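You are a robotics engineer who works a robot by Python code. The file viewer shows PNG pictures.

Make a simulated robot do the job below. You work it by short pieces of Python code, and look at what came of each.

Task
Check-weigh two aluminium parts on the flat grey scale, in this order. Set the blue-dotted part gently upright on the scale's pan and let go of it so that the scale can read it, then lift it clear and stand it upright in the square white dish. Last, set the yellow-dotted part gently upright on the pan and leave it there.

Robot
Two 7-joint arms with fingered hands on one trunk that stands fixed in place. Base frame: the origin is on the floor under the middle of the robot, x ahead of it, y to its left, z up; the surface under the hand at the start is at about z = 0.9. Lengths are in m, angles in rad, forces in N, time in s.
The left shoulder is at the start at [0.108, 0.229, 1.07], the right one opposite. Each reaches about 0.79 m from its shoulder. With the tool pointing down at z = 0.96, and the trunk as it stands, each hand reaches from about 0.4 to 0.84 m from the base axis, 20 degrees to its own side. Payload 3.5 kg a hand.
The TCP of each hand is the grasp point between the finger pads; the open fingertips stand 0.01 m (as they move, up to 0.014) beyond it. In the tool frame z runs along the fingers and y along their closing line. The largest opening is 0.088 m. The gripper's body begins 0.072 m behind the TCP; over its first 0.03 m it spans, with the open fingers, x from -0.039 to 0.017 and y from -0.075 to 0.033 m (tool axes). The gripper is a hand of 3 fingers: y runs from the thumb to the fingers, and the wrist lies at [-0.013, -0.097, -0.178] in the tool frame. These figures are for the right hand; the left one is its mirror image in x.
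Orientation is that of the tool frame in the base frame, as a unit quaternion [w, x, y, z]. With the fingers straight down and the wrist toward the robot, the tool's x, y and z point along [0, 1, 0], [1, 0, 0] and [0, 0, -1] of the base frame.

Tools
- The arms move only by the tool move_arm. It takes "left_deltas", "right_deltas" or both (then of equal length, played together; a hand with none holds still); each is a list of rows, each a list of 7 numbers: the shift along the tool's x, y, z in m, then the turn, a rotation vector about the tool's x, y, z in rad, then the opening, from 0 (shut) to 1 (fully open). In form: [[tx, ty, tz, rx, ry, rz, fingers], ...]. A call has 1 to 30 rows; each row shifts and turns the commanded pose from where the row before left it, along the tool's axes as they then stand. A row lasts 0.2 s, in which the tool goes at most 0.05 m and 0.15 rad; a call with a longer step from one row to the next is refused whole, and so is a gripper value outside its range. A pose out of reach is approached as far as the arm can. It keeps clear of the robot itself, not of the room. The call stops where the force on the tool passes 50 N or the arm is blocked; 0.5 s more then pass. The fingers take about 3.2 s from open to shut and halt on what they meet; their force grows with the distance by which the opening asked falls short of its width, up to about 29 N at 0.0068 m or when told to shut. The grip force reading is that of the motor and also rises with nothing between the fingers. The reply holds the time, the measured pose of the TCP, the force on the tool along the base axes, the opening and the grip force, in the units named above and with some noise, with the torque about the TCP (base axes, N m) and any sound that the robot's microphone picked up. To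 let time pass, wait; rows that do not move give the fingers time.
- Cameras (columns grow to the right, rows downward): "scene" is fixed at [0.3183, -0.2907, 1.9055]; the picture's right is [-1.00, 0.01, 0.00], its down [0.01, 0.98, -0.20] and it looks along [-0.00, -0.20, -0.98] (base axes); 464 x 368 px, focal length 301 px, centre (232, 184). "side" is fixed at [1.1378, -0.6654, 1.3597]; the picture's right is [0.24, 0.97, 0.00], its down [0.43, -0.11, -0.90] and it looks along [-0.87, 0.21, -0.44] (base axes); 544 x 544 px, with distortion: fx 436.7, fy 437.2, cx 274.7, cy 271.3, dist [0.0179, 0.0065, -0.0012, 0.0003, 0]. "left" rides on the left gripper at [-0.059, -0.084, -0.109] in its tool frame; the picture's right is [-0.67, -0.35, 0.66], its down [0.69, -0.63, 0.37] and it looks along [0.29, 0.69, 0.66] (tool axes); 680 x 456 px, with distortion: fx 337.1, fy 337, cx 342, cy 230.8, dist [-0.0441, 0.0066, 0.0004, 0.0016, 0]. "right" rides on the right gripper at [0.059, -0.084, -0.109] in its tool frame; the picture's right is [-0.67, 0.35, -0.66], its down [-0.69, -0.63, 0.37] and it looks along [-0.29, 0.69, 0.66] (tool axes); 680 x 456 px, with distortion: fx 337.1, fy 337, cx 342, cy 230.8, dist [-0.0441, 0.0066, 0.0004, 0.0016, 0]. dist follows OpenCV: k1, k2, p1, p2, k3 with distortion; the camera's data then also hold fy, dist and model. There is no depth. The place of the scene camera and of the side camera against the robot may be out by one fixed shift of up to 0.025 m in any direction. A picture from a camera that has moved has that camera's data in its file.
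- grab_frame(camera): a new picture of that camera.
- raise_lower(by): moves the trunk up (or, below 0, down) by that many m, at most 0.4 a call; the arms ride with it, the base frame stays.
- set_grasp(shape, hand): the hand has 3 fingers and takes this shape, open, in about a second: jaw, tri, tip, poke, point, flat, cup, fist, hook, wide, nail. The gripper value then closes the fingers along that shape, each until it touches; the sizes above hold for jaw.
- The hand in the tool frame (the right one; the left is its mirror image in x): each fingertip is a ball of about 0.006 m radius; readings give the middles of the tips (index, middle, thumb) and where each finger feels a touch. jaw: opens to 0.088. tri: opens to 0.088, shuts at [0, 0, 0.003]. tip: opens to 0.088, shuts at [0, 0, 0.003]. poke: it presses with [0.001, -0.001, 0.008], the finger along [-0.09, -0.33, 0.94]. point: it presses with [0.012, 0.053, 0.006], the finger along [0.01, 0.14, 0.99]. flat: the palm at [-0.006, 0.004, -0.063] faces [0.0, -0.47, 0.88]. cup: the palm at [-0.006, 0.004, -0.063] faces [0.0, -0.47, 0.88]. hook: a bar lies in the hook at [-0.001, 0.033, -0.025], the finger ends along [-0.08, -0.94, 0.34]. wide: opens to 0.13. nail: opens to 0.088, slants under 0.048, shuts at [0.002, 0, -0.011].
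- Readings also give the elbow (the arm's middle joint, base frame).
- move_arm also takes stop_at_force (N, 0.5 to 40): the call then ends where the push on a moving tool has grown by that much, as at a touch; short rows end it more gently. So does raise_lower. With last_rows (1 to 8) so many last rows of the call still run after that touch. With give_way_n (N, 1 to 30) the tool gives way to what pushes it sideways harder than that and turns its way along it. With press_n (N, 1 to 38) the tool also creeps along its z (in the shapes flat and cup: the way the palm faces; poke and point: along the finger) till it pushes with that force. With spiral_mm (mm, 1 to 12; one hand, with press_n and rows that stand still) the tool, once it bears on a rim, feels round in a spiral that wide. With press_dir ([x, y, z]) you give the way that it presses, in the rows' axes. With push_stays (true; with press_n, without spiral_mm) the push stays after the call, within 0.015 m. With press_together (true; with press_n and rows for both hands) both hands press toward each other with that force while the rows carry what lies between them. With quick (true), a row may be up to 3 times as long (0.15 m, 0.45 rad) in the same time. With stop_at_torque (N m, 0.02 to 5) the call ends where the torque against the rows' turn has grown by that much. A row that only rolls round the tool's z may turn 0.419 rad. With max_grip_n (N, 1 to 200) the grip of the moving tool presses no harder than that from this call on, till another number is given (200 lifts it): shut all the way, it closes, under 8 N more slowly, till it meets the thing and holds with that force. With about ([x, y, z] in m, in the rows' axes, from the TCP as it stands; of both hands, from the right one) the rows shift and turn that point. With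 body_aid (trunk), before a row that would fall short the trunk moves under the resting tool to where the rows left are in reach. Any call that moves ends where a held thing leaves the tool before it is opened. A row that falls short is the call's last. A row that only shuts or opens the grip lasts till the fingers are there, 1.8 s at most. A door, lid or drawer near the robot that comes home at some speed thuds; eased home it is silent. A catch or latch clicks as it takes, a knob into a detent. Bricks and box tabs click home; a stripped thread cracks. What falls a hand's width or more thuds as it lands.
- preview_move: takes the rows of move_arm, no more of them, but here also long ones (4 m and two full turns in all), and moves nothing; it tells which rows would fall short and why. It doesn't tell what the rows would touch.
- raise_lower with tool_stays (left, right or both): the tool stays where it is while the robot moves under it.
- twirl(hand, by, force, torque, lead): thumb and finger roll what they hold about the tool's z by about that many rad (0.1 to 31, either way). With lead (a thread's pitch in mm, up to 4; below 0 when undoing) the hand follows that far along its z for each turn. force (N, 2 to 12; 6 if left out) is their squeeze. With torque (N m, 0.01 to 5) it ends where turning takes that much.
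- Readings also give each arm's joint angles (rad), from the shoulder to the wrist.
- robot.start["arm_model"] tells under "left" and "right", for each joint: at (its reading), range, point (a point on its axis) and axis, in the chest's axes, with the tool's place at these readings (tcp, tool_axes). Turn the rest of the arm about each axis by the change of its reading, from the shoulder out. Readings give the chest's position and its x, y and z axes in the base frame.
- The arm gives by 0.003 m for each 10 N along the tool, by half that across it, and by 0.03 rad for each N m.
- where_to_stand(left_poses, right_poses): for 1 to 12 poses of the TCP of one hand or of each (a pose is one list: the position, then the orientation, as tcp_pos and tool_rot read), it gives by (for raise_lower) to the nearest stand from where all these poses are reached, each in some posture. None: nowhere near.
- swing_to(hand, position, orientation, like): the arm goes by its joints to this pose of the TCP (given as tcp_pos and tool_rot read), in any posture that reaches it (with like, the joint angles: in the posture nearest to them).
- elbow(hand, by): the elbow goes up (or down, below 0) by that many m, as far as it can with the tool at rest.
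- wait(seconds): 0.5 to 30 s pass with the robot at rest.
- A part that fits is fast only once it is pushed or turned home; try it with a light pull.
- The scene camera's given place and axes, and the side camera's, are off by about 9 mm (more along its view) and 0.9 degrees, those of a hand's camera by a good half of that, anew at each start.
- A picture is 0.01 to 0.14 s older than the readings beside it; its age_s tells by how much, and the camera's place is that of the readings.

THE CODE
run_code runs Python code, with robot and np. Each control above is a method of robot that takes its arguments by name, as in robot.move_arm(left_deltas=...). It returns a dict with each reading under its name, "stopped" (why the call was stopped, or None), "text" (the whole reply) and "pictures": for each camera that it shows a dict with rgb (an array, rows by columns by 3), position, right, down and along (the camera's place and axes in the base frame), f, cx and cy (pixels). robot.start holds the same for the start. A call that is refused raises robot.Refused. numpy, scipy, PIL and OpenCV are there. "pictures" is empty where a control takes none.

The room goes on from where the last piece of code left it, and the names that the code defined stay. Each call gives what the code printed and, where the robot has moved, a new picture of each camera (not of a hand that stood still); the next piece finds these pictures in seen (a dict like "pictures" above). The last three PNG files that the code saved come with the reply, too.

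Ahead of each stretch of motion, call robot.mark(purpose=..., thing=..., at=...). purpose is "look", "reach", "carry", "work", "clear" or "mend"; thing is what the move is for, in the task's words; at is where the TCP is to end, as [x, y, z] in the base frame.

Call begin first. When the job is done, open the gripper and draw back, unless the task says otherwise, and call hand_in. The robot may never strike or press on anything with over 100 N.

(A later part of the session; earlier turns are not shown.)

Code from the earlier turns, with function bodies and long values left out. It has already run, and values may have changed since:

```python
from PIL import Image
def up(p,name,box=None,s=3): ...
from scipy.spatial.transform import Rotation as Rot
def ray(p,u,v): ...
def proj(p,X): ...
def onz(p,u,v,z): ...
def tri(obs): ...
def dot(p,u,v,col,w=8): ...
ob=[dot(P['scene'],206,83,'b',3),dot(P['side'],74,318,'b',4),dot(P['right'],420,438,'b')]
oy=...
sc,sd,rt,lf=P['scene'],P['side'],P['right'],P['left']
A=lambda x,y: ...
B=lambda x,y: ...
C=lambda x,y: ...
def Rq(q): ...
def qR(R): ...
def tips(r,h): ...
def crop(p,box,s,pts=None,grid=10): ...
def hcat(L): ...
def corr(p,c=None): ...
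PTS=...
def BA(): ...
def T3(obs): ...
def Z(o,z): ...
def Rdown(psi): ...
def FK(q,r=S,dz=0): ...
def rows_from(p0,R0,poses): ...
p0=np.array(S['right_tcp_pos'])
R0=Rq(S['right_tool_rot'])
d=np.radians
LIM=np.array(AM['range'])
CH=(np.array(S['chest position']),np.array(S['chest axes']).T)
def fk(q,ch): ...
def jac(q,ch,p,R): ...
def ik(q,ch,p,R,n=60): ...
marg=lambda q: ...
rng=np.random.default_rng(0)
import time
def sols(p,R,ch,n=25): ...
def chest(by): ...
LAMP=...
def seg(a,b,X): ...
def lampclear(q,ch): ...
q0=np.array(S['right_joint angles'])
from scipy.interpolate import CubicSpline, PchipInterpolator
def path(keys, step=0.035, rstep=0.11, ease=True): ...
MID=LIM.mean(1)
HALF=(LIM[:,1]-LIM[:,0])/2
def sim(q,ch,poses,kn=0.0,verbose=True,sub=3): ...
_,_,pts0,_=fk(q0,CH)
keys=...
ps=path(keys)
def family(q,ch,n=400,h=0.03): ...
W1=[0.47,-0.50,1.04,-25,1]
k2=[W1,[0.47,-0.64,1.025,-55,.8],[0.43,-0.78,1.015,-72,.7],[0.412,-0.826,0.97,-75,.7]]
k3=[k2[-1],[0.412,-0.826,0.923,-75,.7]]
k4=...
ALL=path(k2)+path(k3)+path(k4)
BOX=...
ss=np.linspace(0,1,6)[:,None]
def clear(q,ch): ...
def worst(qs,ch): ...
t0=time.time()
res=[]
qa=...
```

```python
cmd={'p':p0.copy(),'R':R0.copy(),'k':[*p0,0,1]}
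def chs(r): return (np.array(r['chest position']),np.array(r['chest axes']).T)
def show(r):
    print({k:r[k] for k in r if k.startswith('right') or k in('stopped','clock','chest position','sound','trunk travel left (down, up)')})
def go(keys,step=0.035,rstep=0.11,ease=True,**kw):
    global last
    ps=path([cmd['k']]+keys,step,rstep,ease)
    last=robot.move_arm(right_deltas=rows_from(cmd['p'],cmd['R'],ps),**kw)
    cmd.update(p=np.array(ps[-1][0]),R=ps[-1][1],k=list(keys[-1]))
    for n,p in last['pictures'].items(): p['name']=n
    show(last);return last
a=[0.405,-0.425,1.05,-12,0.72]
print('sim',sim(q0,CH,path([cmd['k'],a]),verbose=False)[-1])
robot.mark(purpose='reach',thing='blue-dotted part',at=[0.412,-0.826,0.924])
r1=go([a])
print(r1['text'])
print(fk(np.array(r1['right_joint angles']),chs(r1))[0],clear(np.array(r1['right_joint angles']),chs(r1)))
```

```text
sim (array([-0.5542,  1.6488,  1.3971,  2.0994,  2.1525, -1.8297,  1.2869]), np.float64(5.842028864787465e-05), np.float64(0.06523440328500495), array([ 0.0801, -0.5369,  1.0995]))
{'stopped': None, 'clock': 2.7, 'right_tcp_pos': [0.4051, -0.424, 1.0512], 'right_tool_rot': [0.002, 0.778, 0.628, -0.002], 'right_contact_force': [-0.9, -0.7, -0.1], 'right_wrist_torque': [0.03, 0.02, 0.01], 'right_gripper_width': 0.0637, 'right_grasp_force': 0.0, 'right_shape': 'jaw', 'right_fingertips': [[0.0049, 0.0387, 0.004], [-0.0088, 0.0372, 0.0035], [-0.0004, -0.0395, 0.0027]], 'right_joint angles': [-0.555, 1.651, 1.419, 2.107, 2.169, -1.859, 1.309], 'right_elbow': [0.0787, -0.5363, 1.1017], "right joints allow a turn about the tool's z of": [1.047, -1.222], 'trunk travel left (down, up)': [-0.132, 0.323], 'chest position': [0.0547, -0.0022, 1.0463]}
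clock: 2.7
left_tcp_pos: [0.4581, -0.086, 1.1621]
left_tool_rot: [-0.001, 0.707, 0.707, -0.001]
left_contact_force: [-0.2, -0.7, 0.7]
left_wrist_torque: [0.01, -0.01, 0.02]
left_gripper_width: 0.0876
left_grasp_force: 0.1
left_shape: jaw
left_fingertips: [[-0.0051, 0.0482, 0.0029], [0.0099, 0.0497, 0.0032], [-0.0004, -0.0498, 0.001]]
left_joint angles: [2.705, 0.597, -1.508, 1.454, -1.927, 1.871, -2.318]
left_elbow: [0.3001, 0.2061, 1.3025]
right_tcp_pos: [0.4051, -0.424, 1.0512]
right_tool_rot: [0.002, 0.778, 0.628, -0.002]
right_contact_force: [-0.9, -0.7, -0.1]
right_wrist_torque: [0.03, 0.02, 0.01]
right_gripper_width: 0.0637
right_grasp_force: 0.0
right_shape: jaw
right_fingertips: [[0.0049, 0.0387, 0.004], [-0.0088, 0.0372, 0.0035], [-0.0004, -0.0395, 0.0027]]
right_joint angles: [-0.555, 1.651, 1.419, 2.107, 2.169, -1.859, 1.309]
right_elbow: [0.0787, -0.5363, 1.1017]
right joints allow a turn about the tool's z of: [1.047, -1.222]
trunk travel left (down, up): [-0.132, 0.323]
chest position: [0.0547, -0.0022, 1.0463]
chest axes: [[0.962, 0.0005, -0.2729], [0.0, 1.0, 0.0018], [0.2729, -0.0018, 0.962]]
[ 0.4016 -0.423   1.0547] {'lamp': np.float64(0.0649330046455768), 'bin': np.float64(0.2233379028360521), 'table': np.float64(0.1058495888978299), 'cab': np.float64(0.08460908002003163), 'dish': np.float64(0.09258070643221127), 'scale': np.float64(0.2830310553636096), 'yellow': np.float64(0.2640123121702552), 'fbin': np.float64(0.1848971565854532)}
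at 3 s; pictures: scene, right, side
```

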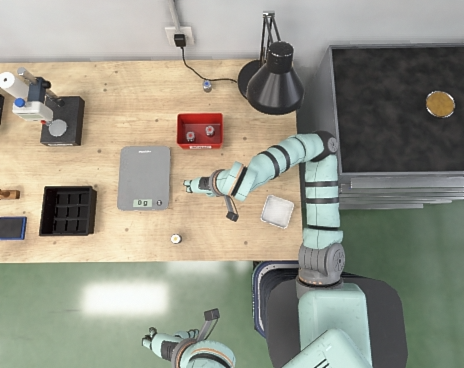

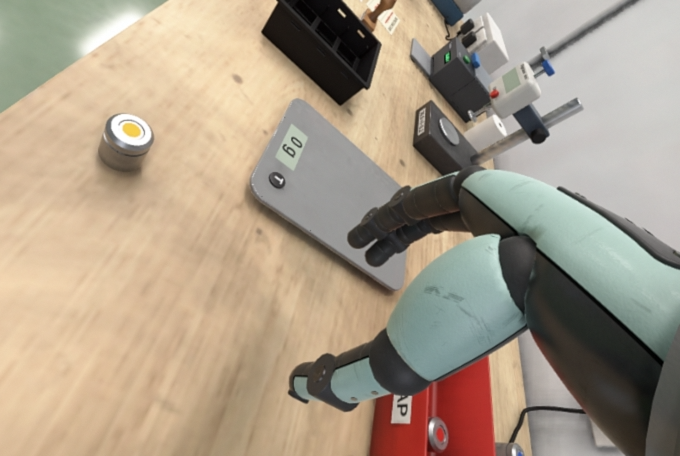

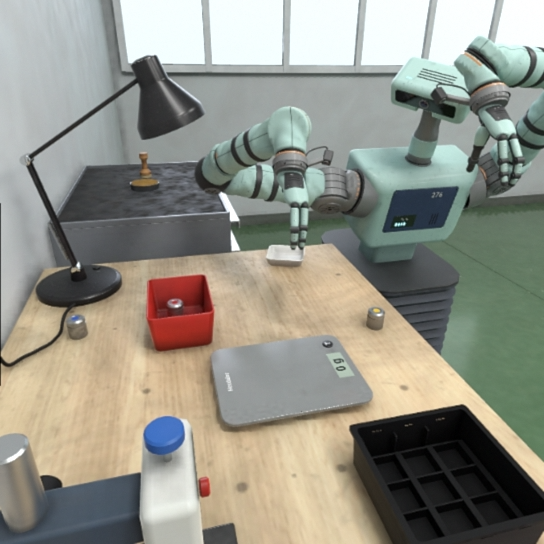

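```python
F1=dict(seen)
for n,p in F1.items(): p['name']=n
qa=np.array(r1['right_joint angles'])
print('cable',[Z(A(*c),0.905) for c in((680,208),(620,197),(555,202),(515,190),(470,160))])
b=[0.49,-0.57,1.04,-50,.72]
qb0=sim(qa,CH,path([a,b]),verbose=False)[-1][0]
FAM=[q for q in family(qb0,CH,100,0.04) if 0.3<q[0]<0.8]
PAN=[0.617,-0.51]
def S_(q,ch,keys):
    o=sim(q,ch,path(keys,0.04,.12,False),verbose=False,sub=2);return [x[0] for x in o],max(x[1] for x in o)
def trunk(q,b0,b1,stay):
    p,R,_,_=fk(q,chest(b0));L=[]
    for s in np.linspace(0,1,12)[1:]:
        by=b0+(b1-b0)*s;ch=chest(by)
        q,e=ik(q,ch,p+(0 if stay else np.array([0,0,by-b0])),R);L.append((q,ch))
    return L
def chest(by):
    if by>=0.023: return (np.array([0,-0.0024,1.054+by-0.023]),np.eye(3))
    if by<=1e-4: return CH
    th=0.276*(1-by/0.023);R=Rot.from_rotvec([0,th,0]).as_matrix()
    return (np.array([0,-0.0024,0.854])+R@[0,0,0.2],R)
def rep(n,qs,ch,e=0):
    w=worst(qs,ch);print('  ',n,'e%.3f'%e,'marg %.2f'%min(marg(q) for q in qs),qs[-1].round(2),fk(qs[-1],ch)[2][3].round(2),{k:v for k,v in w.items() if v<0.07})
for qb in FAM[::4]:
    print(qb.round(2))
    js=[qa+(qb-qa)*s for s in np.linspace(0,1,10)];rep('swing',js,CH)
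    print('   swing tcp',[fk(j,CH)[0].round(3) for j in js[3:7:3]])
    pb=-85
    qs,e=S_(qb,CH,[b,[0.44,-0.77,1.015,-80,1],[0.412,-0.826,0.97,pb,1],[0.412,-0.826,0.923,pb,1]]);rep('blue',qs,CH,e)
    for pp in (-30,0,25):
        q2,e=S_(qs[-1],CH,[[0.412,-0.826,0.923,pb,1],[0.412,-0.826,0.95,pb,0],[0.47,-0.79,1.015,pb+.2*(pp-pb),0],[0.57,-0.65,1.02,pb+.65*(pp-pb),0],[*PAN,0.98,pp,0],[*PAN,0.94,pp,0]]);rep('pan %d'%pp,q2,CH,e)
```

```text
cable [array([ 0.3096, -0.8513,  0.905 ]), array([ 0.3526, -0.8605,  0.905 ]), array([ 0.3994, -0.857 ,  0.905 ]), array([ 0.4283, -0.8668,  0.905 ]), array([ 0.4611, -0.891 ,  0.905 ])]
[ 0.31  1.85  0.3   1.58  1.89 -1.86  1.57]
   swing e0.000 marg 0.41 [ 0.31  1.85  0.3   1.58  1.89 -1.86  1.57] [ 0.15 -0.53  1.12] {'lamp': 0.044}
   swing tcp [array([ 0.445, -0.458,  1.042]), array([ 0.477, -0.506,  1.036])]
   blue e0.003 marg 0.00 [-1.15  2.3   0.15  0.49  2.86 -1.01  0.96] [ 0.23 -0.49  1.12] {'lamp': 0.001, 'bin': 0.052, 'fbin': 0.051}
   pan -30 e0.009 marg 0.00 [-0.58  2.53  0.29  1.26  2.32 -0.7   0.84] [ 0.26 -0.42  1.21] {'lamp': 0.036, 'fbin': 0.049}
   pan 0 e0.008 marg 0.00 [-0.82  2.35  0.7   1.1   2.62 -0.81 -0.01] [ 0.24 -0.46  1.17] {'lamp': 0.032, 'fbin': 0.049}
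   pan 25 e0.008 marg 0.00 [-1.15  2.35  1.14  0.85  2.86 -1.14 -0.52] [ 0.26 -0.46  1.13] {'lamp': 0.029, 'fbin': 0.05}
[ 0.42  1.8   0.24  1.59  1.88 -1.93  1.59]
   swing e0.000 marg 0.41 [ 0.42  1.8   0.24  1.59  1.88 -1.93  1.59] [ 0.15 -0.53  1.11] {'lamp': 0.049}
   swing tcp [array([ 0.443, -0.462,  1.044]), array([ 0.475, -0.51 ,  1.037])]
   blue e0.000 marg 0.58 [ 0.73  1.58 -0.17  0.68  1.38 -1.54  1.26] [ 0.19 -0.53  1.05] {'lamp': 0.03, 'bin': 0.054, 'fbin': 0.051}
   pan -30 e0.000 marg 0.48 [ 1.    1.29 -0.22  1.4   1.47 -1.79  1.2 ] [ 0.26 -0.5   1.01] {'lamp': 0.055, 'bin': 0.058, 'table': 0.057, 'dish': 0.043, 'fbin': 0.049}
   pan 0 e0.000 marg 0.50 [ 0.96  1.27 -0.08  1.27  1.68 -1.67  0.51] [ 0.26 -0.5   1.  ] {'lamp': 0.05, 'bin': 0.041, 'table': 0.048, 'dish': 0.035, 'fbin': 0.049}
   pan 25 e0.000 marg 0.51 [ 1.08  1.18 -0.01  1.02  1.9  -1.85  0.  ] [ 0.29 -0.48  1.  ] {'lamp': 0.047, 'bin': 0.04, 'table': 0.049, 'dish': 0.037, 'fbin': 0.05}
[ 0.52  1.73  0.22  1.6   1.86 -2.03  1.61]
   swing e0.000 marg 0.41 [ 0.52  1.73  0.22  1.6   1.86 -2.03  1.61] [ 0.16 -0.53  1.09] {'lamp': 0.057}
   swing tcp [array([ 0.44 , -0.469,  1.046]), array([ 0.472, -0.517,  1.039])]
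   blue e0.000 marg 0.58 [ 0.72  1.56 -0.09  0.68  1.32 -1.57  1.25] [ 0.19 -0.53  1.05] {'lamp': 0.037, 'bin': 0.054, 'dish': 0.067, 'fbin': 0.051}
   pan -30 e0.000 marg 0.48 [ 0.99  1.25 -0.16  1.4   1.44 -1.84  1.2 ] [ 0.27 -0.49  1.  ] {'lamp': 0.056, 'bin': 0.056, 'table': 0.047, 'dish': 0.034, 'fbin': 0.049}
   pan 0 e0.000 marg 0.50 [ 0.96  1.23 -0.02  1.27  1.65 -1.72  0.51] [ 0.26 -0.49  0.99] {'lamp': 0.052, 'bin': 0.04, 'table': 0.04, 'dish': 0.028, 'fbin': 0.049}
   pan 25 e0.000 marg 0.51 [ 1.08  1.16  0.04  1.02  1.87 -1.89  0.02] [ 0.29 -0.48  0.99] {'lamp': 0.049, 'bin': 0.04, 'table': 0.044, 'dish': 0.033, 'fbin': 0.05}
[ 0.59  1.65  0.23  1.6   1.84 -2.14  1.65]
   swing e0.000 marg 0.41 [ 0.59  1.65  0.23  1.6   1.84 -2.14  1.65] [ 0.17 -0.53  1.07] {'lamp': 0.058}
   swing tcp [array([ 0.436, -0.477,  1.049]), array([ 0.467, -0.525,  1.041])]
   blue e0.000 marg 0.58 [ 0.72  1.53 -0.    0.68  1.26 -1.6   1.25] [ 0.2  -0.53  1.04] {'lamp': 0.043, 'bin': 0.054, 'dish': 0.065, 'fbin': 0.051}
   pan -30 e0.000 marg 0.48 [ 0.98  1.2  -0.09  1.4   1.41 -1.89  1.19] [ 0.27 -0.49  0.99] {'lamp': 0.058, 'bin': 0.056, 'table': 0.036, 'dish': 0.024, 'fbin': 0.049}
   pan 0 e0.000 marg 0.50 [ 0.96  1.18  0.04  1.27  1.62 -1.78  0.51] [ 0.27 -0.49  0.98] {'lamp': 0.054, 'bin': 0.04, 'table': 0.031, 'dish': 0.02, 'fbin': 0.049}
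   pan 25 e0.000 marg 0.50 [ 1.08  1.12  0.1   1.02  1.83 -1.94  0.03] [ 0.29 -0.47  0.99] {'lamp': 0.05, 'bin': 0.041, 'table': 0.039, 'dish': 0.03, 'fbin': 0.05}
[ 0.65  1.57  0.25  1.61  1.83 -2.26  1.68]
   swing e0.000 marg 0.41 [ 0.65  1.57  0.25  1.61  1.83 -2.26  1.68] [ 0.18 -0.53  1.06] {'lamp': 0.056, 'dish': 0.066}
   swing tcp [array([ 0.431, -0.485,  1.051]), array([ 0.461, -0.534,  1.042])]
   blue e0.000 marg 0.58 [ 0.72  1.5   0.08  0.68  1.19 -1.62  1.23] [ 0.2  -0.53  1.04] {'lamp': 0.049, 'bin': 0.054, 'dish': 0.063, 'fbin': 0.051}
   pan -30 e0.000 marg 0.48 [ 0.97  1.15 -0.02  1.4   1.38 -1.95  1.18] [ 0.28 -0.48  0.97] {'lamp': 0.06, 'bin': 0.058, 'table': 0.025, 'dish': 0.015, 'fbin': 0.049}
   pan 0 e0.000 marg 0.50 [ 0.96  1.14  0.1   1.27  1.59 -1.83  0.52] [ 0.28 -0.48  0.97] {'lamp': 0.055, 'bin': 0.041, 'table': 0.023, 'dish': 0.013, 'fbin': 0.049}
   pan 25 e0.000 marg 0.50 [ 1.09  1.09  0.16  1.02  1.8  -1.98  0.04] [ 0.3  -0.47  0.98] {'lamp': 0.052, 'bin': 0.042, 'table': 0.034, 'dish': 0.027, 'fbin': 0.05}
[ 0.7   1.5   0.28  1.61  1.83 -2.38  1.71]
   swing e0.000 marg 0.41 [ 0.7   1.5   0.28  1.61  1.83 -2.38  1.71] [ 0.19 -0.53  1.04] {'lamp': 0.054, 'dish': 0.061}
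   swing tcp [array([ 0.426, -0.494,  1.054]), array([ 0.455, -0.543,  1.043])]
   blue e0.000 marg 0.48 [ 0.73  1.47  0.16  0.68  1.12 -1.65  1.22] [ 0.2  -0.53  1.03] {'lamp': 0.053, 'bin': 0.054, 'dish': 0.06, 'fbin': 0.051}
   pan -30 e0.000 marg 0.48 [ 0.97  1.1   0.04  1.4   1.34 -2.    1.16] [ 0.28 -0.47  0.96] {'lamp': 0.061, 'bin': 0.06, 'table': 0.014, 'dish': 0.007, 'fbin': 0.049}
   pan 0 e0.000 marg 0.50 [ 0.97  1.09  0.16  1.27  1.55 -1.89  0.52] [ 0.28 -0.47  0.97] {'lamp': 0.057, 'bin': 0.044, 'table': 0.015, 'dish': 0.007, 'fbin': 0.049}
   pan 25 e0.000 marg 0.50 [ 1.09  1.06  0.21  1.02  1.76 -2.03  0.05] [ 0.3  -0.46  0.98] {'lamp': 0.054, 'bin': 0.045, 'table': 0.03, 'dish': 0.024, 'fbin': 0.05}
[ 0.75  1.42  0.32  1.61  1.83 -2.51  1.75]
   swing e0.000 marg 0.36 [ 0.75  1.42  0.32  1.61  1.83 -2.51  1.75] [ 0.21 -0.52  1.02] {'lamp': 0.05, 'dish': 0.054, 'fbin': 0.069}
   swing tcp [array([ 0.421, -0.501,  1.055]), array([ 0.449, -0.551,  1.042])]
   blue e0.000 marg 0.36 [ 0.74  1.45  0.23  0.68  1.05 -1.67  1.2 ] [ 0.21 -0.52  1.03] {'lamp': 0.055, 'bin': 0.052, 'dish': 0.053, 'fbin': 0.051}
   pan -30 e0.000 marg 0.48 [ 0.98  1.04  0.11  1.4   1.3  -2.05  1.14] [ 0.29 -0.46  0.95] {'lamp': 0.063, 'bin': 0.065, 'table': 0.005, 'dish': 0.002, 'fbin': 0.049}
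   pan 0 e0.000 marg 0.50 [ 0.98  1.05  0.21  1.27  1.52 -1.94  0.51] [ 0.29 -0.47  0.96] {'lamp': 0.059, 'bin': 0.047, 'table': 0.008, 'dish': 0.004, 'fbin': 0.049}
   pan 25 e0.000 marg 0.50 [ 1.1   1.03  0.27  1.02  1.72 -2.08  0.05] [ 0.31 -0.46  0.98] {'lamp': 0.055, 'bin': 0.047, 'table': 0.026, 'dish': 0.022, 'fbin': 0.05}
[ 0.79  1.35  0.35  1.62  1.84 -2.63  1.79]
   swing e0.000 marg 0.23 [ 0.79  1.35  0.35  1.62  1.84 -2.63  1.79] [ 0.22 -0.52  1.01] {'lamp': 0.047, 'table': 0.058, 'dish': 0.043, 'fbin': 0.067}
   swing tcp [array([ 0.416, -0.508,  1.057]), array([ 0.443, -0.559,  1.041])]
   blue e0.000 marg 0.23 [ 0.75  1.42  0.29  0.68  1.   -1.69  1.19] [ 0.21 -0.52  1.02] {'lamp': 0.058, 'bin': 0.049, 'table': 0.056, 'dish': 0.042, 'fbin': 0.051}
   pan -30 e0.000 marg 0.48 [ 0.99  0.99  0.16  1.4   1.26 -2.1   1.12] [ 0.3  -0.46  0.95] {'lamp': 0.064, 'bin': 0.067, 'table': -0.003, 'dish': -0.0, 'fbin': 0.049}
   pan 0 e0.000 marg 0.50 [ 0.99  1.01  0.26  1.27  1.49 -1.99  0.51] [ 0.29 -0.46  0.95] {'lamp': 0.06, 'bin': 0.051, 'table': 0.003, 'dish': 0.002, 'fbin': 0.049}
   pan 25 e0.000 marg 0.50 [ 1.11  1.    0.32  1.02  1.69 -2.12  0.06] [ 0.31 -0.45  0.97] {'lamp': 0.057, 'bin': 0.049, 'table': 0.023, 'dish': 0.021, 'fbin': 0.05}
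at 3 s; pictures: none, as the robot has not moved
```

```python
qb=min(FAM,key=lambda q:abs(q[0]-0.54));print(qb)
qs,e=S_(qb,CH,[b,[0.44,-0.77,1.015,-80,1],[0.412,-0.826,0.97,pb,1],[0.412,-0.826,0.923,pb,1]])
DISH=[0.179,-0.381];YEL=[0.505,-0.297]
for pp in (20,):
  q2,e=S_(qs[-1],CH,[[0.412,-0.826,0.923,pb,1],[0.412,-0.826,0.95,pb,0],[0.47,-0.79,1.015,pb+.2*(pp-pb),0],[0.57,-0.65,1.02,pb+.65*(pp-pb),0],[*PAN,0.98,pp,0],[*PAN,0.94,pp,0]]);rep('pan %d'%pp,q2,CH,e)
  for by in (0,0.08,0.14,0.2):
    ch=chest(by)
    if by: 
        L=trunk(q2[-1],0,by,False);q3=L[-1][0];print('by',by,q3.round(2),min(lampclear(*x) for x in L))
    else: q3=q2[-1];print('by 0')
    for pd in (75,100,130):
        z0=0.94+by;zz=max(z0,0.99)
        q4,e=S_(q3,ch,[[*PAN,z0,pp,0],[0.52,-0.42,(zz+0.99)/2,pp+.25*(pd-pp),0],[0.33,-0.37,0.99,pp+.7*(pd-pp),0],[*DISH,0.97,pd,0],[*DISH,0.925,pd,0]]);rep('dish %d'%pd,q4,ch,e)
        q5,e=S_(q4[-1],ch,[[*DISH,0.925,pd,0],[*DISH,0.98,pd,0],[0.35,-0.33,1.0,(pd+30)/2,0],[*YEL,0.97,30,0],[*YEL,0.923,30,0]]);rep('   yel',q5,ch,e)
        q6,e=S_(q5[-1],ch,[[*YEL,0.923,30,0],[*YEL,0.97,30,0],[*PAN,0.98,-10,0],[*PAN,0.94,-10,0]]);rep('   pan',q6,ch,e)
```

```text
[ 0.5355  1.7086  0.2192  1.5979  1.8556 -2.0553  1.6219]
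   pan 20 e0.000 marg 0.51 [ 1.04  1.16  0.05  1.08  1.82 -1.85  0.11] [ 0.28 -0.48  0.99] {'lamp': 0.05, 'bin': 0.039, 'table': 0.04, 'dish': 0.029, 'fbin': 0.05}
by 0
   dish 75 e0.036 marg 0.00 [-1.15  0.98  1.43  2.43  2.86 -1.69 -0.76] [-0.12 -0.47  1.08] {'bin': 0.042, 'table': 0.014, 'cab': -0.007, 'dish': 0.019}
      yel e0.045 marg 0.00 [-1.15  2.07  1.43  1.96  1.96 -0.88  0.41] [ 0.18 -0.5   1.14] {'lamp': 0.069, 'cab': 0.058}
      pan e0.000 marg 0.00 [-1.15  2.25  1.28  1.16  2.08 -0.96  0.5 ] [ 0.23 -0.48  1.14] {}
   dish 100 e0.064 marg 0.00 [-1.15  1.16  1.35  2.42  2.86 -1.78 -1.  ] [-0.08 -0.5   1.09] {'bin': 0.042, 'table': 0.031, 'cab': 0.055, 'dish': 0.025}
      yel e0.073 marg 0.00 [-1.15  2.07  1.43  1.96  1.96 -0.88  0.41] [ 0.18 -0.5   1.14] {'lamp': 0.066, 'cab': 0.064}
      pan e0.000 marg 0.00 [-1.15  2.25  1.28  1.16  2.08 -0.96  0.5 ] [ 0.23 -0.48  1.14] {}
   dish 130 e0.089 marg 0.00 [-1.15  1.35  1.3   2.44  2.86 -1.94 -1.25] [-0.03 -0.52  1.11] {'bin': 0.041, 'table': 0.039, 'cab': 0.069, 'dish': 0.027}
      yel e0.098 marg 0.00 [-1.15  2.07  1.43  1.96  1.96 -0.88  0.41] [ 0.18 -0.5   1.14] {'lamp': 0.064, 'dish': 0.064}
      pan e0.000 marg 0.00 [-1.15  2.25  1.28  1.16  2.08 -0.96  0.5 ] [ 0.23 -0.48  1.14] {}
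by 0.08 [ 1.15  0.96 -0.11  0.62  1.62 -1.76 -0.14] 0.13395807145296185
   dish 75 e0.000 marg 0.00 [-0.53  0.85  0.86  2.36  2.76 -2.31 -0.11] [-0.08 -0.47  0.96] {'table': 0.061, 'cab': -0.048, 'dish': 0.066}
      yel e0.000 marg 0.00 [ 0.53  1.01 -0.23  1.86  1.65 -1.61  0.52] [ 0.19 -0.48  0.99] {'table': 0.044, 'cab': -0.044, 'dish': 0.033}
      pan e0.000 marg 0.65 [ 0.84  1.   -0.26  1.03  1.36 -1.47  0.52] [ 0.25 -0.46  1.05] {'table': 0.066, 'dish': 0.056}
   dish 100 e0.001 marg 0.00 [-1.07  1.41  0.89  2.26  2.72 -1.69 -1.04] [-0.07 -0.53  1.14] {'table': 0.067, 'cab': 0.016, 'dish': 0.067}
      yel e0.008 marg 0.00 [-1.13  2.49  0.77  1.72  2.28 -0.37 -0.06] [ 0.2  -0.44  1.25] {'lamp': 0.033}
      pan e0.048 marg 0.00 [-1.15  2.57  0.51  1.19  2.58 -0.43  0.15] [ 0.21 -0.43  1.25] {'lamp': 0.067}
   dish 130 e0.041 marg 0.00 [-1.15  1.66  0.9   2.22  2.82 -1.83 -1.38] [-0.01 -0.53  1.18] {'lamp': 0.061}
      yel e0.037 marg 0.00 [ 0.65  1.23 -0.51  1.86  1.68 -1.31  0.5 ] [ 0.18 -0.5   1.05] {'lamp': 0.054}
      pan e0.000 marg 0.65 [ 0.91  1.13 -0.56  1.04  1.52 -1.31  0.54] [ 0.24 -0.47  1.08] {}
by 0.14 [ 1.15  0.96 -0.11  0.62  1.62 -1.76 -0.14] 0.10110975015019784
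   dish 75 e0.000 marg 0.16 [-0.59  0.76  0.71  2.33  2.49 -2.18 -0.35] [-0.1  -0.45  1.  ] {'cab': -0.021}
      yel e0.000 marg 0.16 [ 0.41  0.83 -0.16  1.82  1.49 -1.6   0.4 ] [ 0.18 -0.45  1.  ] {'table': 0.05, 'cab': -0.002, 'dish': 0.03}
      pan e0.000 marg 0.67 [ 0.75  0.88 -0.12  1.    1.19 -1.39  0.42] [ 0.24 -0.44  1.07] {'dish': 0.052}
   dish 100 e0.000 marg 0.04 [-0.51  0.91  0.58  2.25  2.71 -2.37 -0.51] [-0.07 -0.48  1.02] {'cab': -0.008}
      yel e0.000 marg 0.03 [ 0.41  0.81 -0.14  1.82  1.49 -1.64  0.4 ] [ 0.18 -0.45  0.99] {'table': 0.044, 'cab': 0.022, 'dish': 0.024}
      pan e0.000 marg 0.67 [ 0.74  0.86 -0.09  1.    1.17 -1.41  0.41] [ 0.25 -0.44  1.06] {'table': 0.064, 'dish': 0.045}
   dish 130 e0.000 marg 0.00 [-0.51  1.31  0.33  2.22  2.7  -2.17 -1.06] [-0.02 -0.53  1.11] {'cab': 0.064}
      yel e0.000 marg 0.00 [ 0.65  1.25 -0.72  1.83  1.55 -1.06  0.43] [ 0.18 -0.5   1.11] {'lamp': 0.016}
      pan e0.000 marg 0.65 [ 0.88  1.13 -0.73  1.01  1.52 -1.09  0.5 ] [ 0.23 -0.47  1.13] {}
by 0.2 [ 1.15  0.96 -0.11  0.62  1.62 -1.76 -0.14] 0.08416121521536059
   dish 75 e0.000 marg 0.21 [-0.62  0.7   0.56  2.24  2.25 -2.04 -0.59] [-0.11 -0.43  1.05] {'cab': 0.027}
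      yel e0.000 marg 0.19 [ 0.32  0.69 -0.13  1.74  1.35 -1.53  0.25] [ 0.16 -0.42  1.02] {'cab': 0.044, 'dish': 0.051}
      pan e0.000 marg 0.72 [ 0.7   0.77 -0.04  0.91  1.06 -1.26  0.29] [ 0.24 -0.42  1.1 ] {'dish': 0.067}
   dish 100 e0.000 marg 0.29 [-0.52  0.84  0.43  2.17  2.46 -2.27 -0.72] [-0.08 -0.47  1.06] {'cab': 0.033}
      yel e0.000 marg 0.26 [ 0.32  0.66 -0.1   1.74  1.34 -1.57  0.24] [ 0.16 -0.42  1.02] {'table': 0.067, 'cab': 0.052, 'dish': 0.046}
      pan e0.000 marg 0.72 [ 0.7   0.75 -0.    0.91  1.04 -1.28  0.28] [ 0.25 -0.42  1.1 ] {'dish': 0.061}
   dish 130 e0.000 marg 0.07 [-0.39  0.99  0.24  2.15  2.66 -2.53 -0.85] [-0.03 -0.49  1.08] {'cab': 0.051}
      yel e0.000 marg 0.04 [ 0.32  0.62 -0.06  1.74  1.33 -1.61  0.23] [ 0.16 -0.41  1.01] {'table': 0.06, 'dish': 0.039}
      pan e0.000 marg 0.72 [ 0.7   0.73  0.04  0.91  1.01 -1.29  0.27] [ 0.25 -0.42  1.09] {'dish': 0.053}
at 3 s; pictures: none, as the robot has not moved
```

```python
robot.mark(purpose='reach',thing='blue-dotted part',at=[0.412,-0.826,0.924])
r2=robot.swing_to(hand='right',position=b[:3],orientation=qR(Rdown(d(b[3]))),like=[float(x) for x in qb])
show(r2)
cmd.update(p=np.array(b[:3]),R=Rdown(d(b[3])),k=list(b))
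q=np.array(r2['right_joint angles'])
kk=[[0.44,-0.77,1.015,-80,.68],[0.413,-0.826,0.968,-85,.66]]
ps=path([b]+kk)
o=sim(q,chs(r2),ps,verbose=False);w=worst([x[0] for x in o],chs(r2));print(w,o[-1])
pv=robot.preview_move(right_deltas=rows_from(cmd['p'],cmd['R'],ps));print(pv['text'])
if r2['stopped'] is None and min(w.values())>0.03 and 'every row' in pv['text']:
    r3=go(kk)
```

```text
{'stopped': None, 'clock': 5.1, 'right_tcp_pos': [0.4908, -0.5695, 1.04], 'right_tool_rot': [0.0, 0.939, 0.343, 0.002], 'right_contact_force': [-0.7, 0.9, 0.1], 'right_wrist_torque': [-0.01, 0.01, 0.03], 'right_gripper_width': 0.0637, 'right_grasp_force': 0.1, 'right_shape': 'jaw', 'right_fingertips': [[0.0049, 0.0387, 0.004], [-0.0088, 0.0372, 0.0035], [-0.0004, -0.0395, 0.0027]], 'right_joint angles': [0.456, 1.74, 0.274, 1.609, 1.868, -2.016, 1.62], 'right_elbow': [0.1567, -0.532, 1.0978], 'trunk travel left (down, up)': [-0.132, 0.323], 'chest position': [0.0547, -0.0014, 1.0473]}
{'lamp': 0.035, 'bin': 0.094, 'table': 0.096, 'cab': 0.125, 'dish': 0.075, 'scale': 0.218, 'yellow': 0.286, 'fbin': 0.051} (array([ 0.9585,  1.5763, -0.1671,  0.5838,  1.273 , -1.644 ,  1.1882]), np.float64(4.6228449978417305e-05), np.float64(0.06648485145670066), array([ 0.2116, -0.5199,  1.0709]))
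every row is in reach
right fingertips at the last pose, as now bent (base frame): [[0.421, -0.864, 0.965], [0.407, -0.864, 0.965], [0.41, -0.787, 0.965]]
{'stopped': None, 'clock': 8.2, 'right_tcp_pos': [0.4126, -0.8273, 0.968], 'right_tool_rot': [-0.001, 0.999, 0.043, 0.0], 'right_contact_force': [-0.5, -0.5, 0.3], 'right_wrist_torque': [0.02, -0.06, -0.03], 'right_gripper_width': 0.0585, 'right_grasp_force': 0.0, 'right_shape': 'jaw', 'right_fingertips': [[0.0051, 0.0349, 0.0032], [-0.0098, 0.0361, 0.0029], [0.0002, -0.0356, 0.0031]], 'right_joint angles': [0.908, 1.592, -0.134, 0.623, 1.3, -1.665, 1.216], 'right_elbow': [0.2044, -0.5234, 1.0728], "right joints allow a turn about the tool's z of": [0.349, -0.698], 'trunk travel left (down, up)': [-0.132, 0.323], 'chest position': [0.0545, -0.0033, 1.0487]}
at 8 s; pictures: scene, right, side
```

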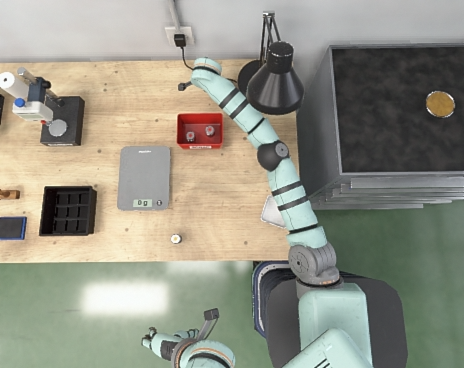

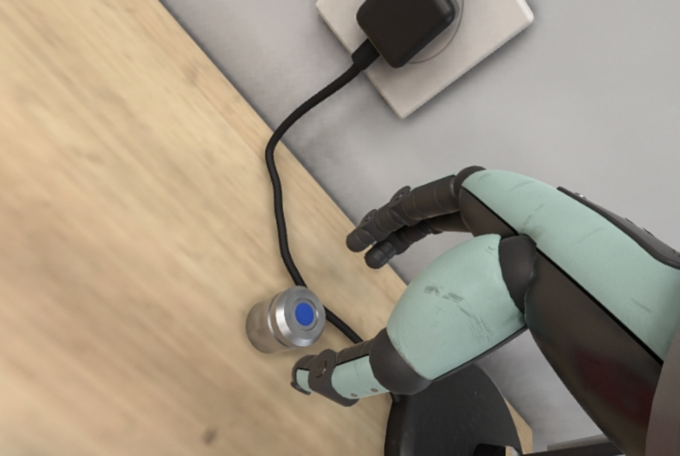

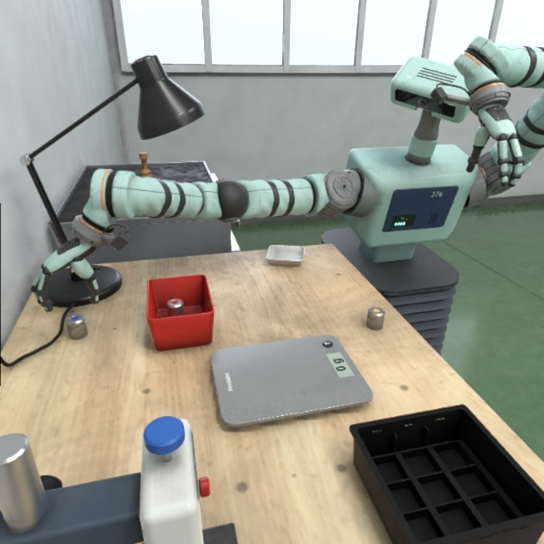

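```python
F3=dict(seen)
for n,p in F3.items(): p['name']=n
f1,f3=F1['right'],F3['right']
PTS['blue']=ob+[dot(f3,304,314,'b',16)]
PTS['yellow']=oy+[dot(f1,131,129,'y',11)]
PTS['tare'].append((f1,276.5,179.5));PTS['disp'].append((f1,292.3,147));PTS['k1'].append((f1,237,78))
print(PTS['blue'][-1][1:],PTS['yellow'][-1][1:])
W=BA()
def cyl(c,z0,z1,r,n=24): return np.array([[c[0]+r*np.cos(a),c[1]+r*np.sin(a),z] for z in (z0,z1) for a in np.linspace(0,2*np.pi,n,endpoint=False)])
Bc=W['blue'];Yc=W['yellow']
Image.fromarray(hcat([crop(f3,(230,215,400,410),5,proj(corr(f3),np.vstack([cyl(Bc,0.902,Bc[2]-.002,0.016),tips(r3,'right')]))),crop(f1,(85,100,170,185),7,proj(corr(f1),cyl(Yc,0.902,Yc[2]-.002,0.016)))])).save('a.png')
df=lambda a,b:np.clip(np.abs(a['rgb'].astype(int)-b['rgb'].astype(int))*3,0,255).astype(np.uint8)
Image.fromarray(hcat([df(sc,F3['scene']),df(sd,F3['side'])])).save('b.png')
Image.fromarray(crop(F3['side'],(20,250,130,350),8,proj(corr(F3['side']),np.vstack([cyl(Bc,0.902,Bc[2]-.002,0.016,12),tips(r3,'right')])))).save('c.png')
```

```text
(np.float64(303.96360731404224), np.float64(313.494230427836)) (np.float64(131.16790352504637), np.float64(129.59492888064318))
scene [-0.0003  0.0208  0.0124  0.0023 -0.0089 -0.0021]
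side [ 0.0158  0.0036  0.0161  0.0024  0.0036 -0.0049]
right [-0.0056 -0.0029 -0.0023 -0.0065  0.0085  0.0079]
left [-0.0009  0.0027 -0.0011  0.0003  0.0114 -0.0034]
blue [ 0.4116 -0.8271  0.9385] [0.0006 0.0008 0.0012]
yellow [ 0.505  -0.298   0.9354] [0.0007 0.0007 0.0009]
tare [ 0.5634 -0.4134  0.9212] [0.0008 0.0007 0.0009]
disp [ 0.6185 -0.4139  0.9189] [0.0009 0.0007 0.0009]
logo [ 0.6193 -0.5886  0.9202] [0.001  0.0009 0.0011]
k1 [ 0.6713 -0.3292  0.9022] [0.001  0.0008 0.0009]
k2 [ 0.59   -0.7087  0.9026] [0.001  0.0009 0.001 ]
k3 [ 0.2844 -0.284   0.9025] [0.0017 0.0012 0.001 ]
binc1 [ 0.4983 -0.5956  0.972 ] [0.0018 0.0014 0.0018]
binc3 [ 0.3593 -0.7005  0.9715] [0.0014 0.0017 0.002 ]
red1 [ 0.4638 -0.6368  0.9407] [0.0022 0.0023 0.0037]
red2 [ 0.3993 -0.6558  0.9417] [0.0018 0.001  0.0016]
table 0.9024413759797475 rms 0.5518461987072448 1.902243766841268
at 8 s; pictures: a.png, b.png, c.png
```

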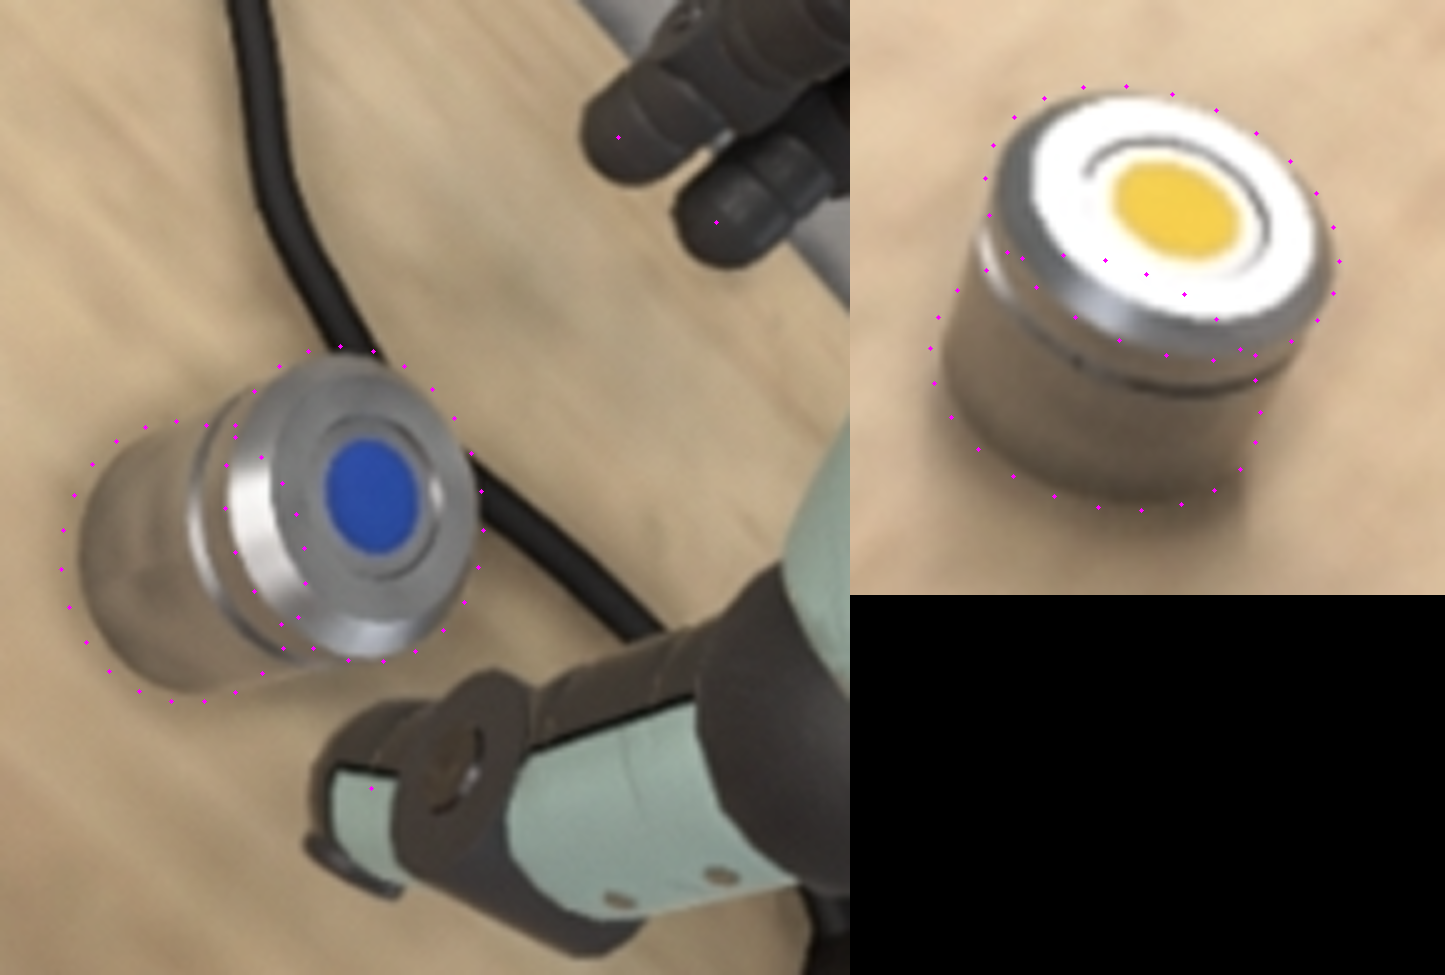

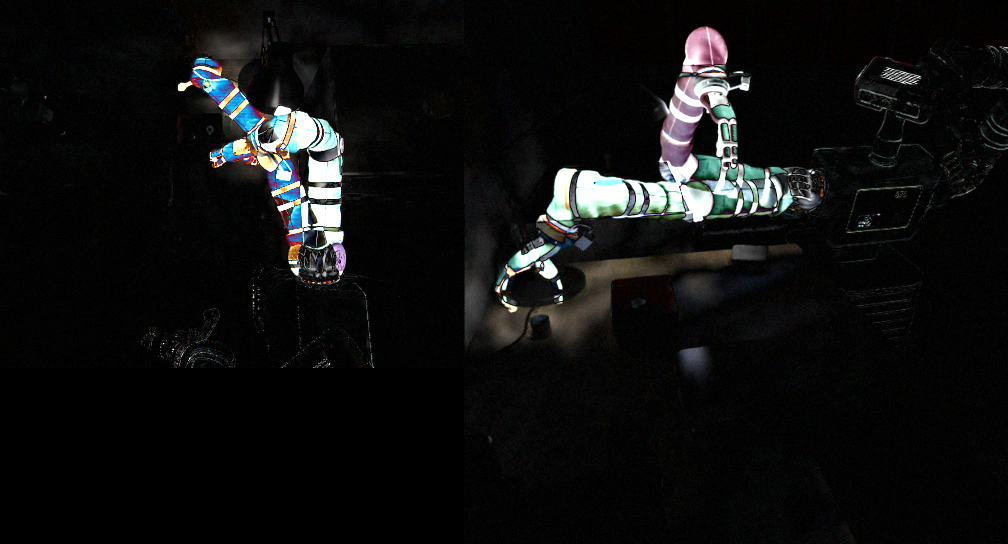

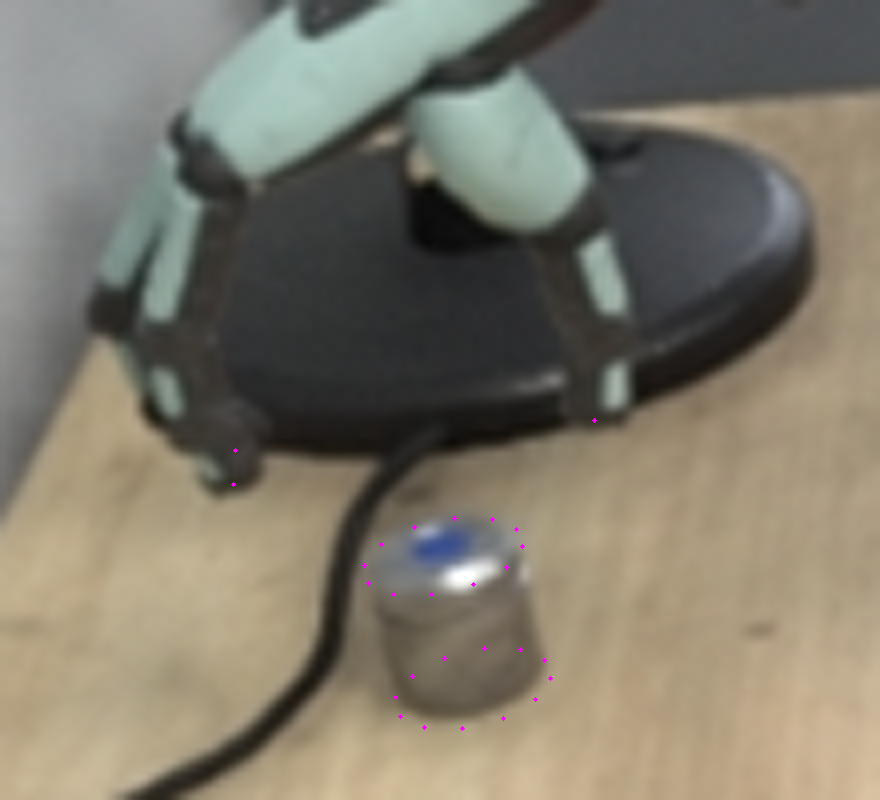

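```python
robot.mark(purpose='reach',thing='blue-dotted part',at=[0.4133,-0.826,0.924])
r4=go([[0.4133,-0.826,0.924,-85,.56]],step=0.018)
def grip(g,n=1,**kw):
    global last
    last=robot.move_arm(right_deltas=[[0,0,0,0,0,0,g]]*n,**kw);cmd['k'][4]=g;show(last);return last
if r4['stopped'] is None and np.linalg.norm(r4['right_contact_force'])<3:
    r5=grip(0,2,max_grip_n=12)
```

```text
{'stopped': None, 'clock': 9.4, 'right_tcp_pos': [0.4141, -0.8264, 0.9242], 'right_tool_rot': [-0.001, 0.999, 0.043, 0.0], 'right_contact_force': [-0.3, -0.4, 0.0], 'right_wrist_torque': [0.0, 0.02, 0.03], 'right_gripper_width': 0.0497, 'right_grasp_force': 0.0, 'right_shape': 'jaw', 'right_fingertips': [[0.0047, 0.0298, 0.0028], [-0.009, 0.0306, 0.0029], [-0.0007, -0.0309, 0.0038]], 'right_joint angles': [0.691, 1.574, -0.08, 0.709, 1.349, -1.576, 1.276], 'right_elbow': [0.1919, -0.5295, 1.0528], "right joints allow a turn about the tool's z of": [0.349, -0.873], 'trunk travel left (down, up)': [-0.132, 0.323], 'chest position': [0.0544, -0.0034, 1.0487]}
{'stopped': None, 'clock': 11.2, 'right_tcp_pos': [0.4143, -0.8264, 0.9242], 'right_tool_rot': [-0.001, 0.999, 0.043, 0.001], 'right_contact_force': [-0.3, 0.2, 0.0], 'right_mean force': [-0.02, -0.06, -0.17], 'right_wrist_torque': [-0.01, 0.02, -0.02], 'right_gripper_width': 0.0246, 'right_grasp_force': 12.0, 'right_shape': 'jaw', 'right_fingertips': [[0.0048, 0.0173, 0.0025], [-0.0089, 0.018, 0.0027], [0.0, -0.0186, 0.0022]], 'right_touch': [[0.0026, 0.0129, 0.003], [-0.0087, 0.0141, 0.0024], [-0.0015, -0.0144, 0.0017]], 'right_joint angles': [0.691, 1.574, -0.08, 0.707, 1.349, -1.576, 1.276], 'right_elbow': [0.1919, -0.5295, 1.0528], "right joints allow a turn about the tool's z of": [0.349, -0.873], 'trunk travel left (down, up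)': [-0.132, 0.323], 'chest position': [0.0545, -0.0034, 1.0487]}
at 11 s; pictures: scene, right, side
```

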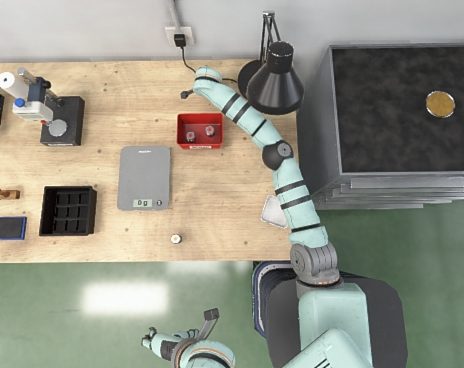

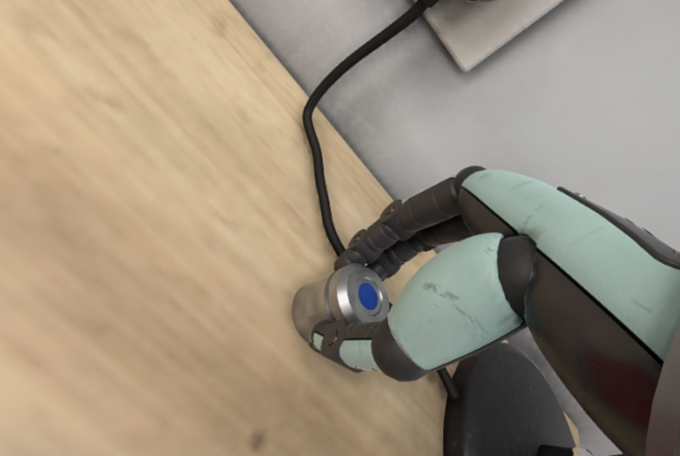

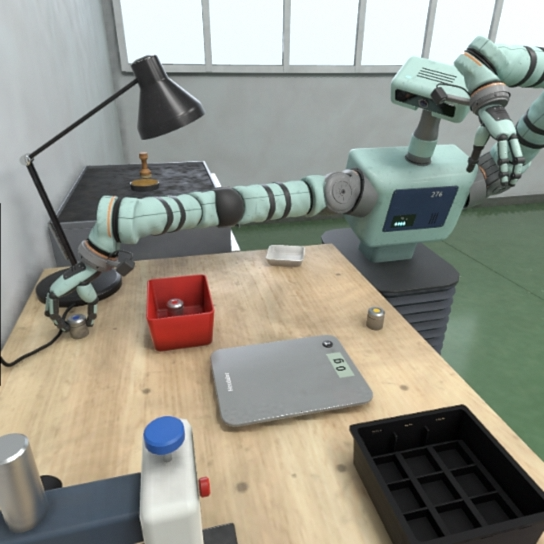

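```python
F5=dict(seen)
for n,p in F5.items(): p['name']=n
pp=5;PAN=[0.617,-0.512]
kk=[[0.4133,-0.826,0.95,-85,0],[0.475,-0.79,1.01,-67,0],[0.575,-0.655,1.015,-27,0],[0.617,-0.52,0.98,pp-2,0],[*PAN,0.951,pp,0]]
ps=path([cmd['k']]+kk)
o=sim(np.array(r5['right_joint angles']),chs(r5),ps,verbose=False);w=worst([x[0] for x in o],chs(r5));print(len(ps),w,o[-1])
pv=robot.preview_move(right_deltas=rows_from(cmd['p'],cmd['R'],ps));print(pv['text'])
if min(w.values())>0.025 and 'every row' in pv['text']:
    robot.mark(purpose='carry',thing="blue-dotted part to the scale's pan",at=[*PAN,0.9415])
    r6=go(kk)
    print(dot(F5['right'],368,296,'b',20)[1:],dot(r6['pictures']['right'],368,296,'b',20)[1:] if 'right' in r6['pictures'] else None)
```

```text
18 {'lamp': 0.056, 'bin': 0.043, 'table': 0.048, 'cab': 0.137, 'dish': 0.035, 'scale': 0.117, 'yellow': 0.211, 'fbin': 0.045} (array([ 0.9925,  1.2297, -0.0218,  1.219 ,  1.7167, -1.7487,  0.4066]), np.float64(3.2411730988292776e-05), np.float64(0.18074631696664506), array([ 0.2693, -0.4912,  0.998 ]))
every row is in reach
right fingertips at the last pose, as now bent (base frame): [[0.634, -0.505, 0.948], [0.636, -0.519, 0.948], [0.598, -0.513, 0.949]]
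{'stopped': None, 'clock': 15.9, 'right_tcp_pos': [0.6158, -0.5136, 0.9506], 'right_tool_rot': [-0.002, 0.675, 0.737, 0.001], 'right_contact_force': [-0.2, -0.6, -0.1], 'right_wrist_torque': [0.0, 0.01, -0.01], 'right_gripper_width': 0.0235, 'right_grasp_force': 12.0, 'right_shape': 'jaw', 'right_fingertips': [[0.0051, 0.0164, 0.0028], [-0.0089, 0.018, 0.0027], [-0.0008, -0.0204, 0.0022]], 'right_touch': [[0.0033, 0.0147, 0.0026], [-0.0082, 0.0149, 0.0035], [-0.0011, -0.0162, 0.0021]], 'right_joint angles': [0.981, 1.257, -0.023, 1.241, 1.745, -1.751, 0.421], 'right_elbow': [0.265, -0.4943, 0.9999], "right joints allow a turn about the tool's z of": [1.92, -0.873], 'trunk travel left (down, up)': [-0.132, 0.323], 'chest position': [0.0555, -0.0022, 1.0454]}
(np.float64(367.48229364233936), np.float64(295.2445633817454)) None
at 16 s; pictures: scene, right, side
```

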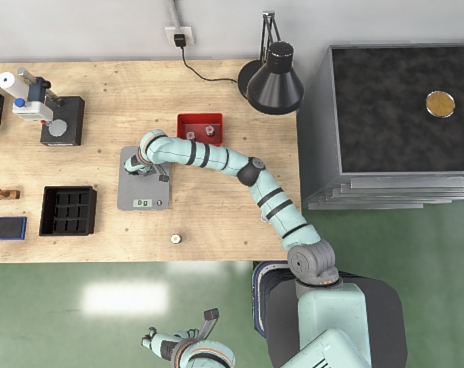

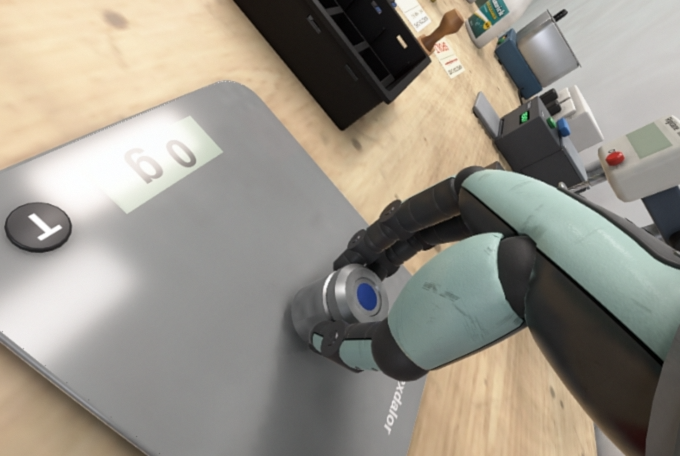

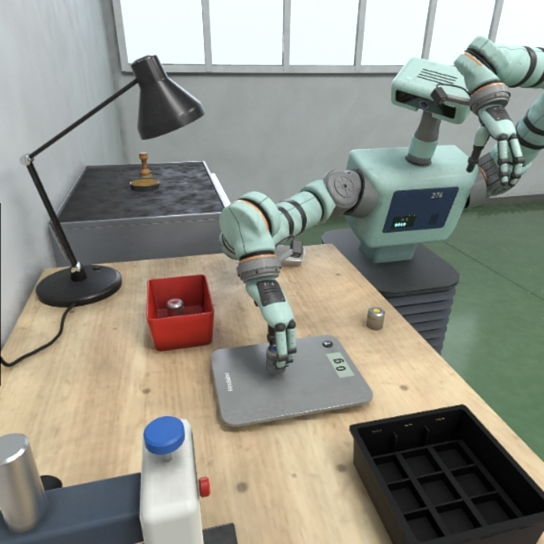

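```python
F6=dict(seen)
for n,p in F6.items(): p['name']=n
robot.mark(purpose='carry',thing="blue-dotted part onto the scale's pan",at=[*PAN,0.9415])
r7=robot.move_arm(right_deltas=[[0,0,0.002,0,0,0,0]]*2+[[0,0,0.0012,0,0,0,0]]+[[0,0,0.0007,0,0,0,0]]*14,stop_at_force=1.5)
print(r7['text'])
```

```text
clock: 18.5
left_tcp_pos: [0.4587, -0.0864, 1.1619]
left_tool_rot: [-0.001, 0.707, 0.707, -0.001]
left_contact_force: [-0.1, 0.1, 0.4]
left_wrist_torque: [-0.03, 0.05, 0.03]
left_gripper_width: 0.0876
left_grasp_force: 0.0
left_shape: jaw
left_fingertips: [[-0.0051, 0.0482, 0.0029], [0.0099, 0.0497, 0.0032], [-0.0004, -0.0498, 0.001]]
left_joint angles: [2.707, 0.597, -1.508, 1.454, -1.927, 1.873, -2.318]
left_elbow: [0.2985, 0.2057, 1.3033]
right_tcp_pos: [0.6163, -0.5121, 0.9426]
right_tool_rot: [-0.001, 0.675, 0.737, 0.001]
right_contact_force: [-0.6, -0.4, 1.3]
right_wrist_torque: [0.0, -0.02, -0.02]
right_gripper_width: 0.0235
right_grasp_force: 11.9
right_shape: jaw
right_fingertips: [[0.0051, 0.0164, 0.0028], [-0.0089, 0.016, 0.0033], [-0.0008, -0.0204, 0.0022]]
right_touch: [[0.0022, 0.0138, 0.0028], [-0.0083, 0.0139, 0.0022], [-0.0008, -0.0164, 0.0023]]
right_joint angles: [0.962, 1.248, -0.019, 1.25, 1.731, -1.728, 0.414]
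right_elbow: [0.2625, -0.4941, 0.9976]
right joints allow a turn about the tool's z of: [1.92, -0.873]
trunk travel left (down, up): [-0.132, 0.323]
chest position: [0.0555, -0.002, 1.0454]
chest axes: [[0.9616, 0.0006, -0.2744], [0.0, 1.0, 0.002], [0.2744, -0.0019, 0.9616]]
stopped in row 10 (right hand): the force on the tool changed by as much as was asked; the commanded pose now lies on the row's line, as far along as the tool got
at 18 s; pictures: scene, right, side
```

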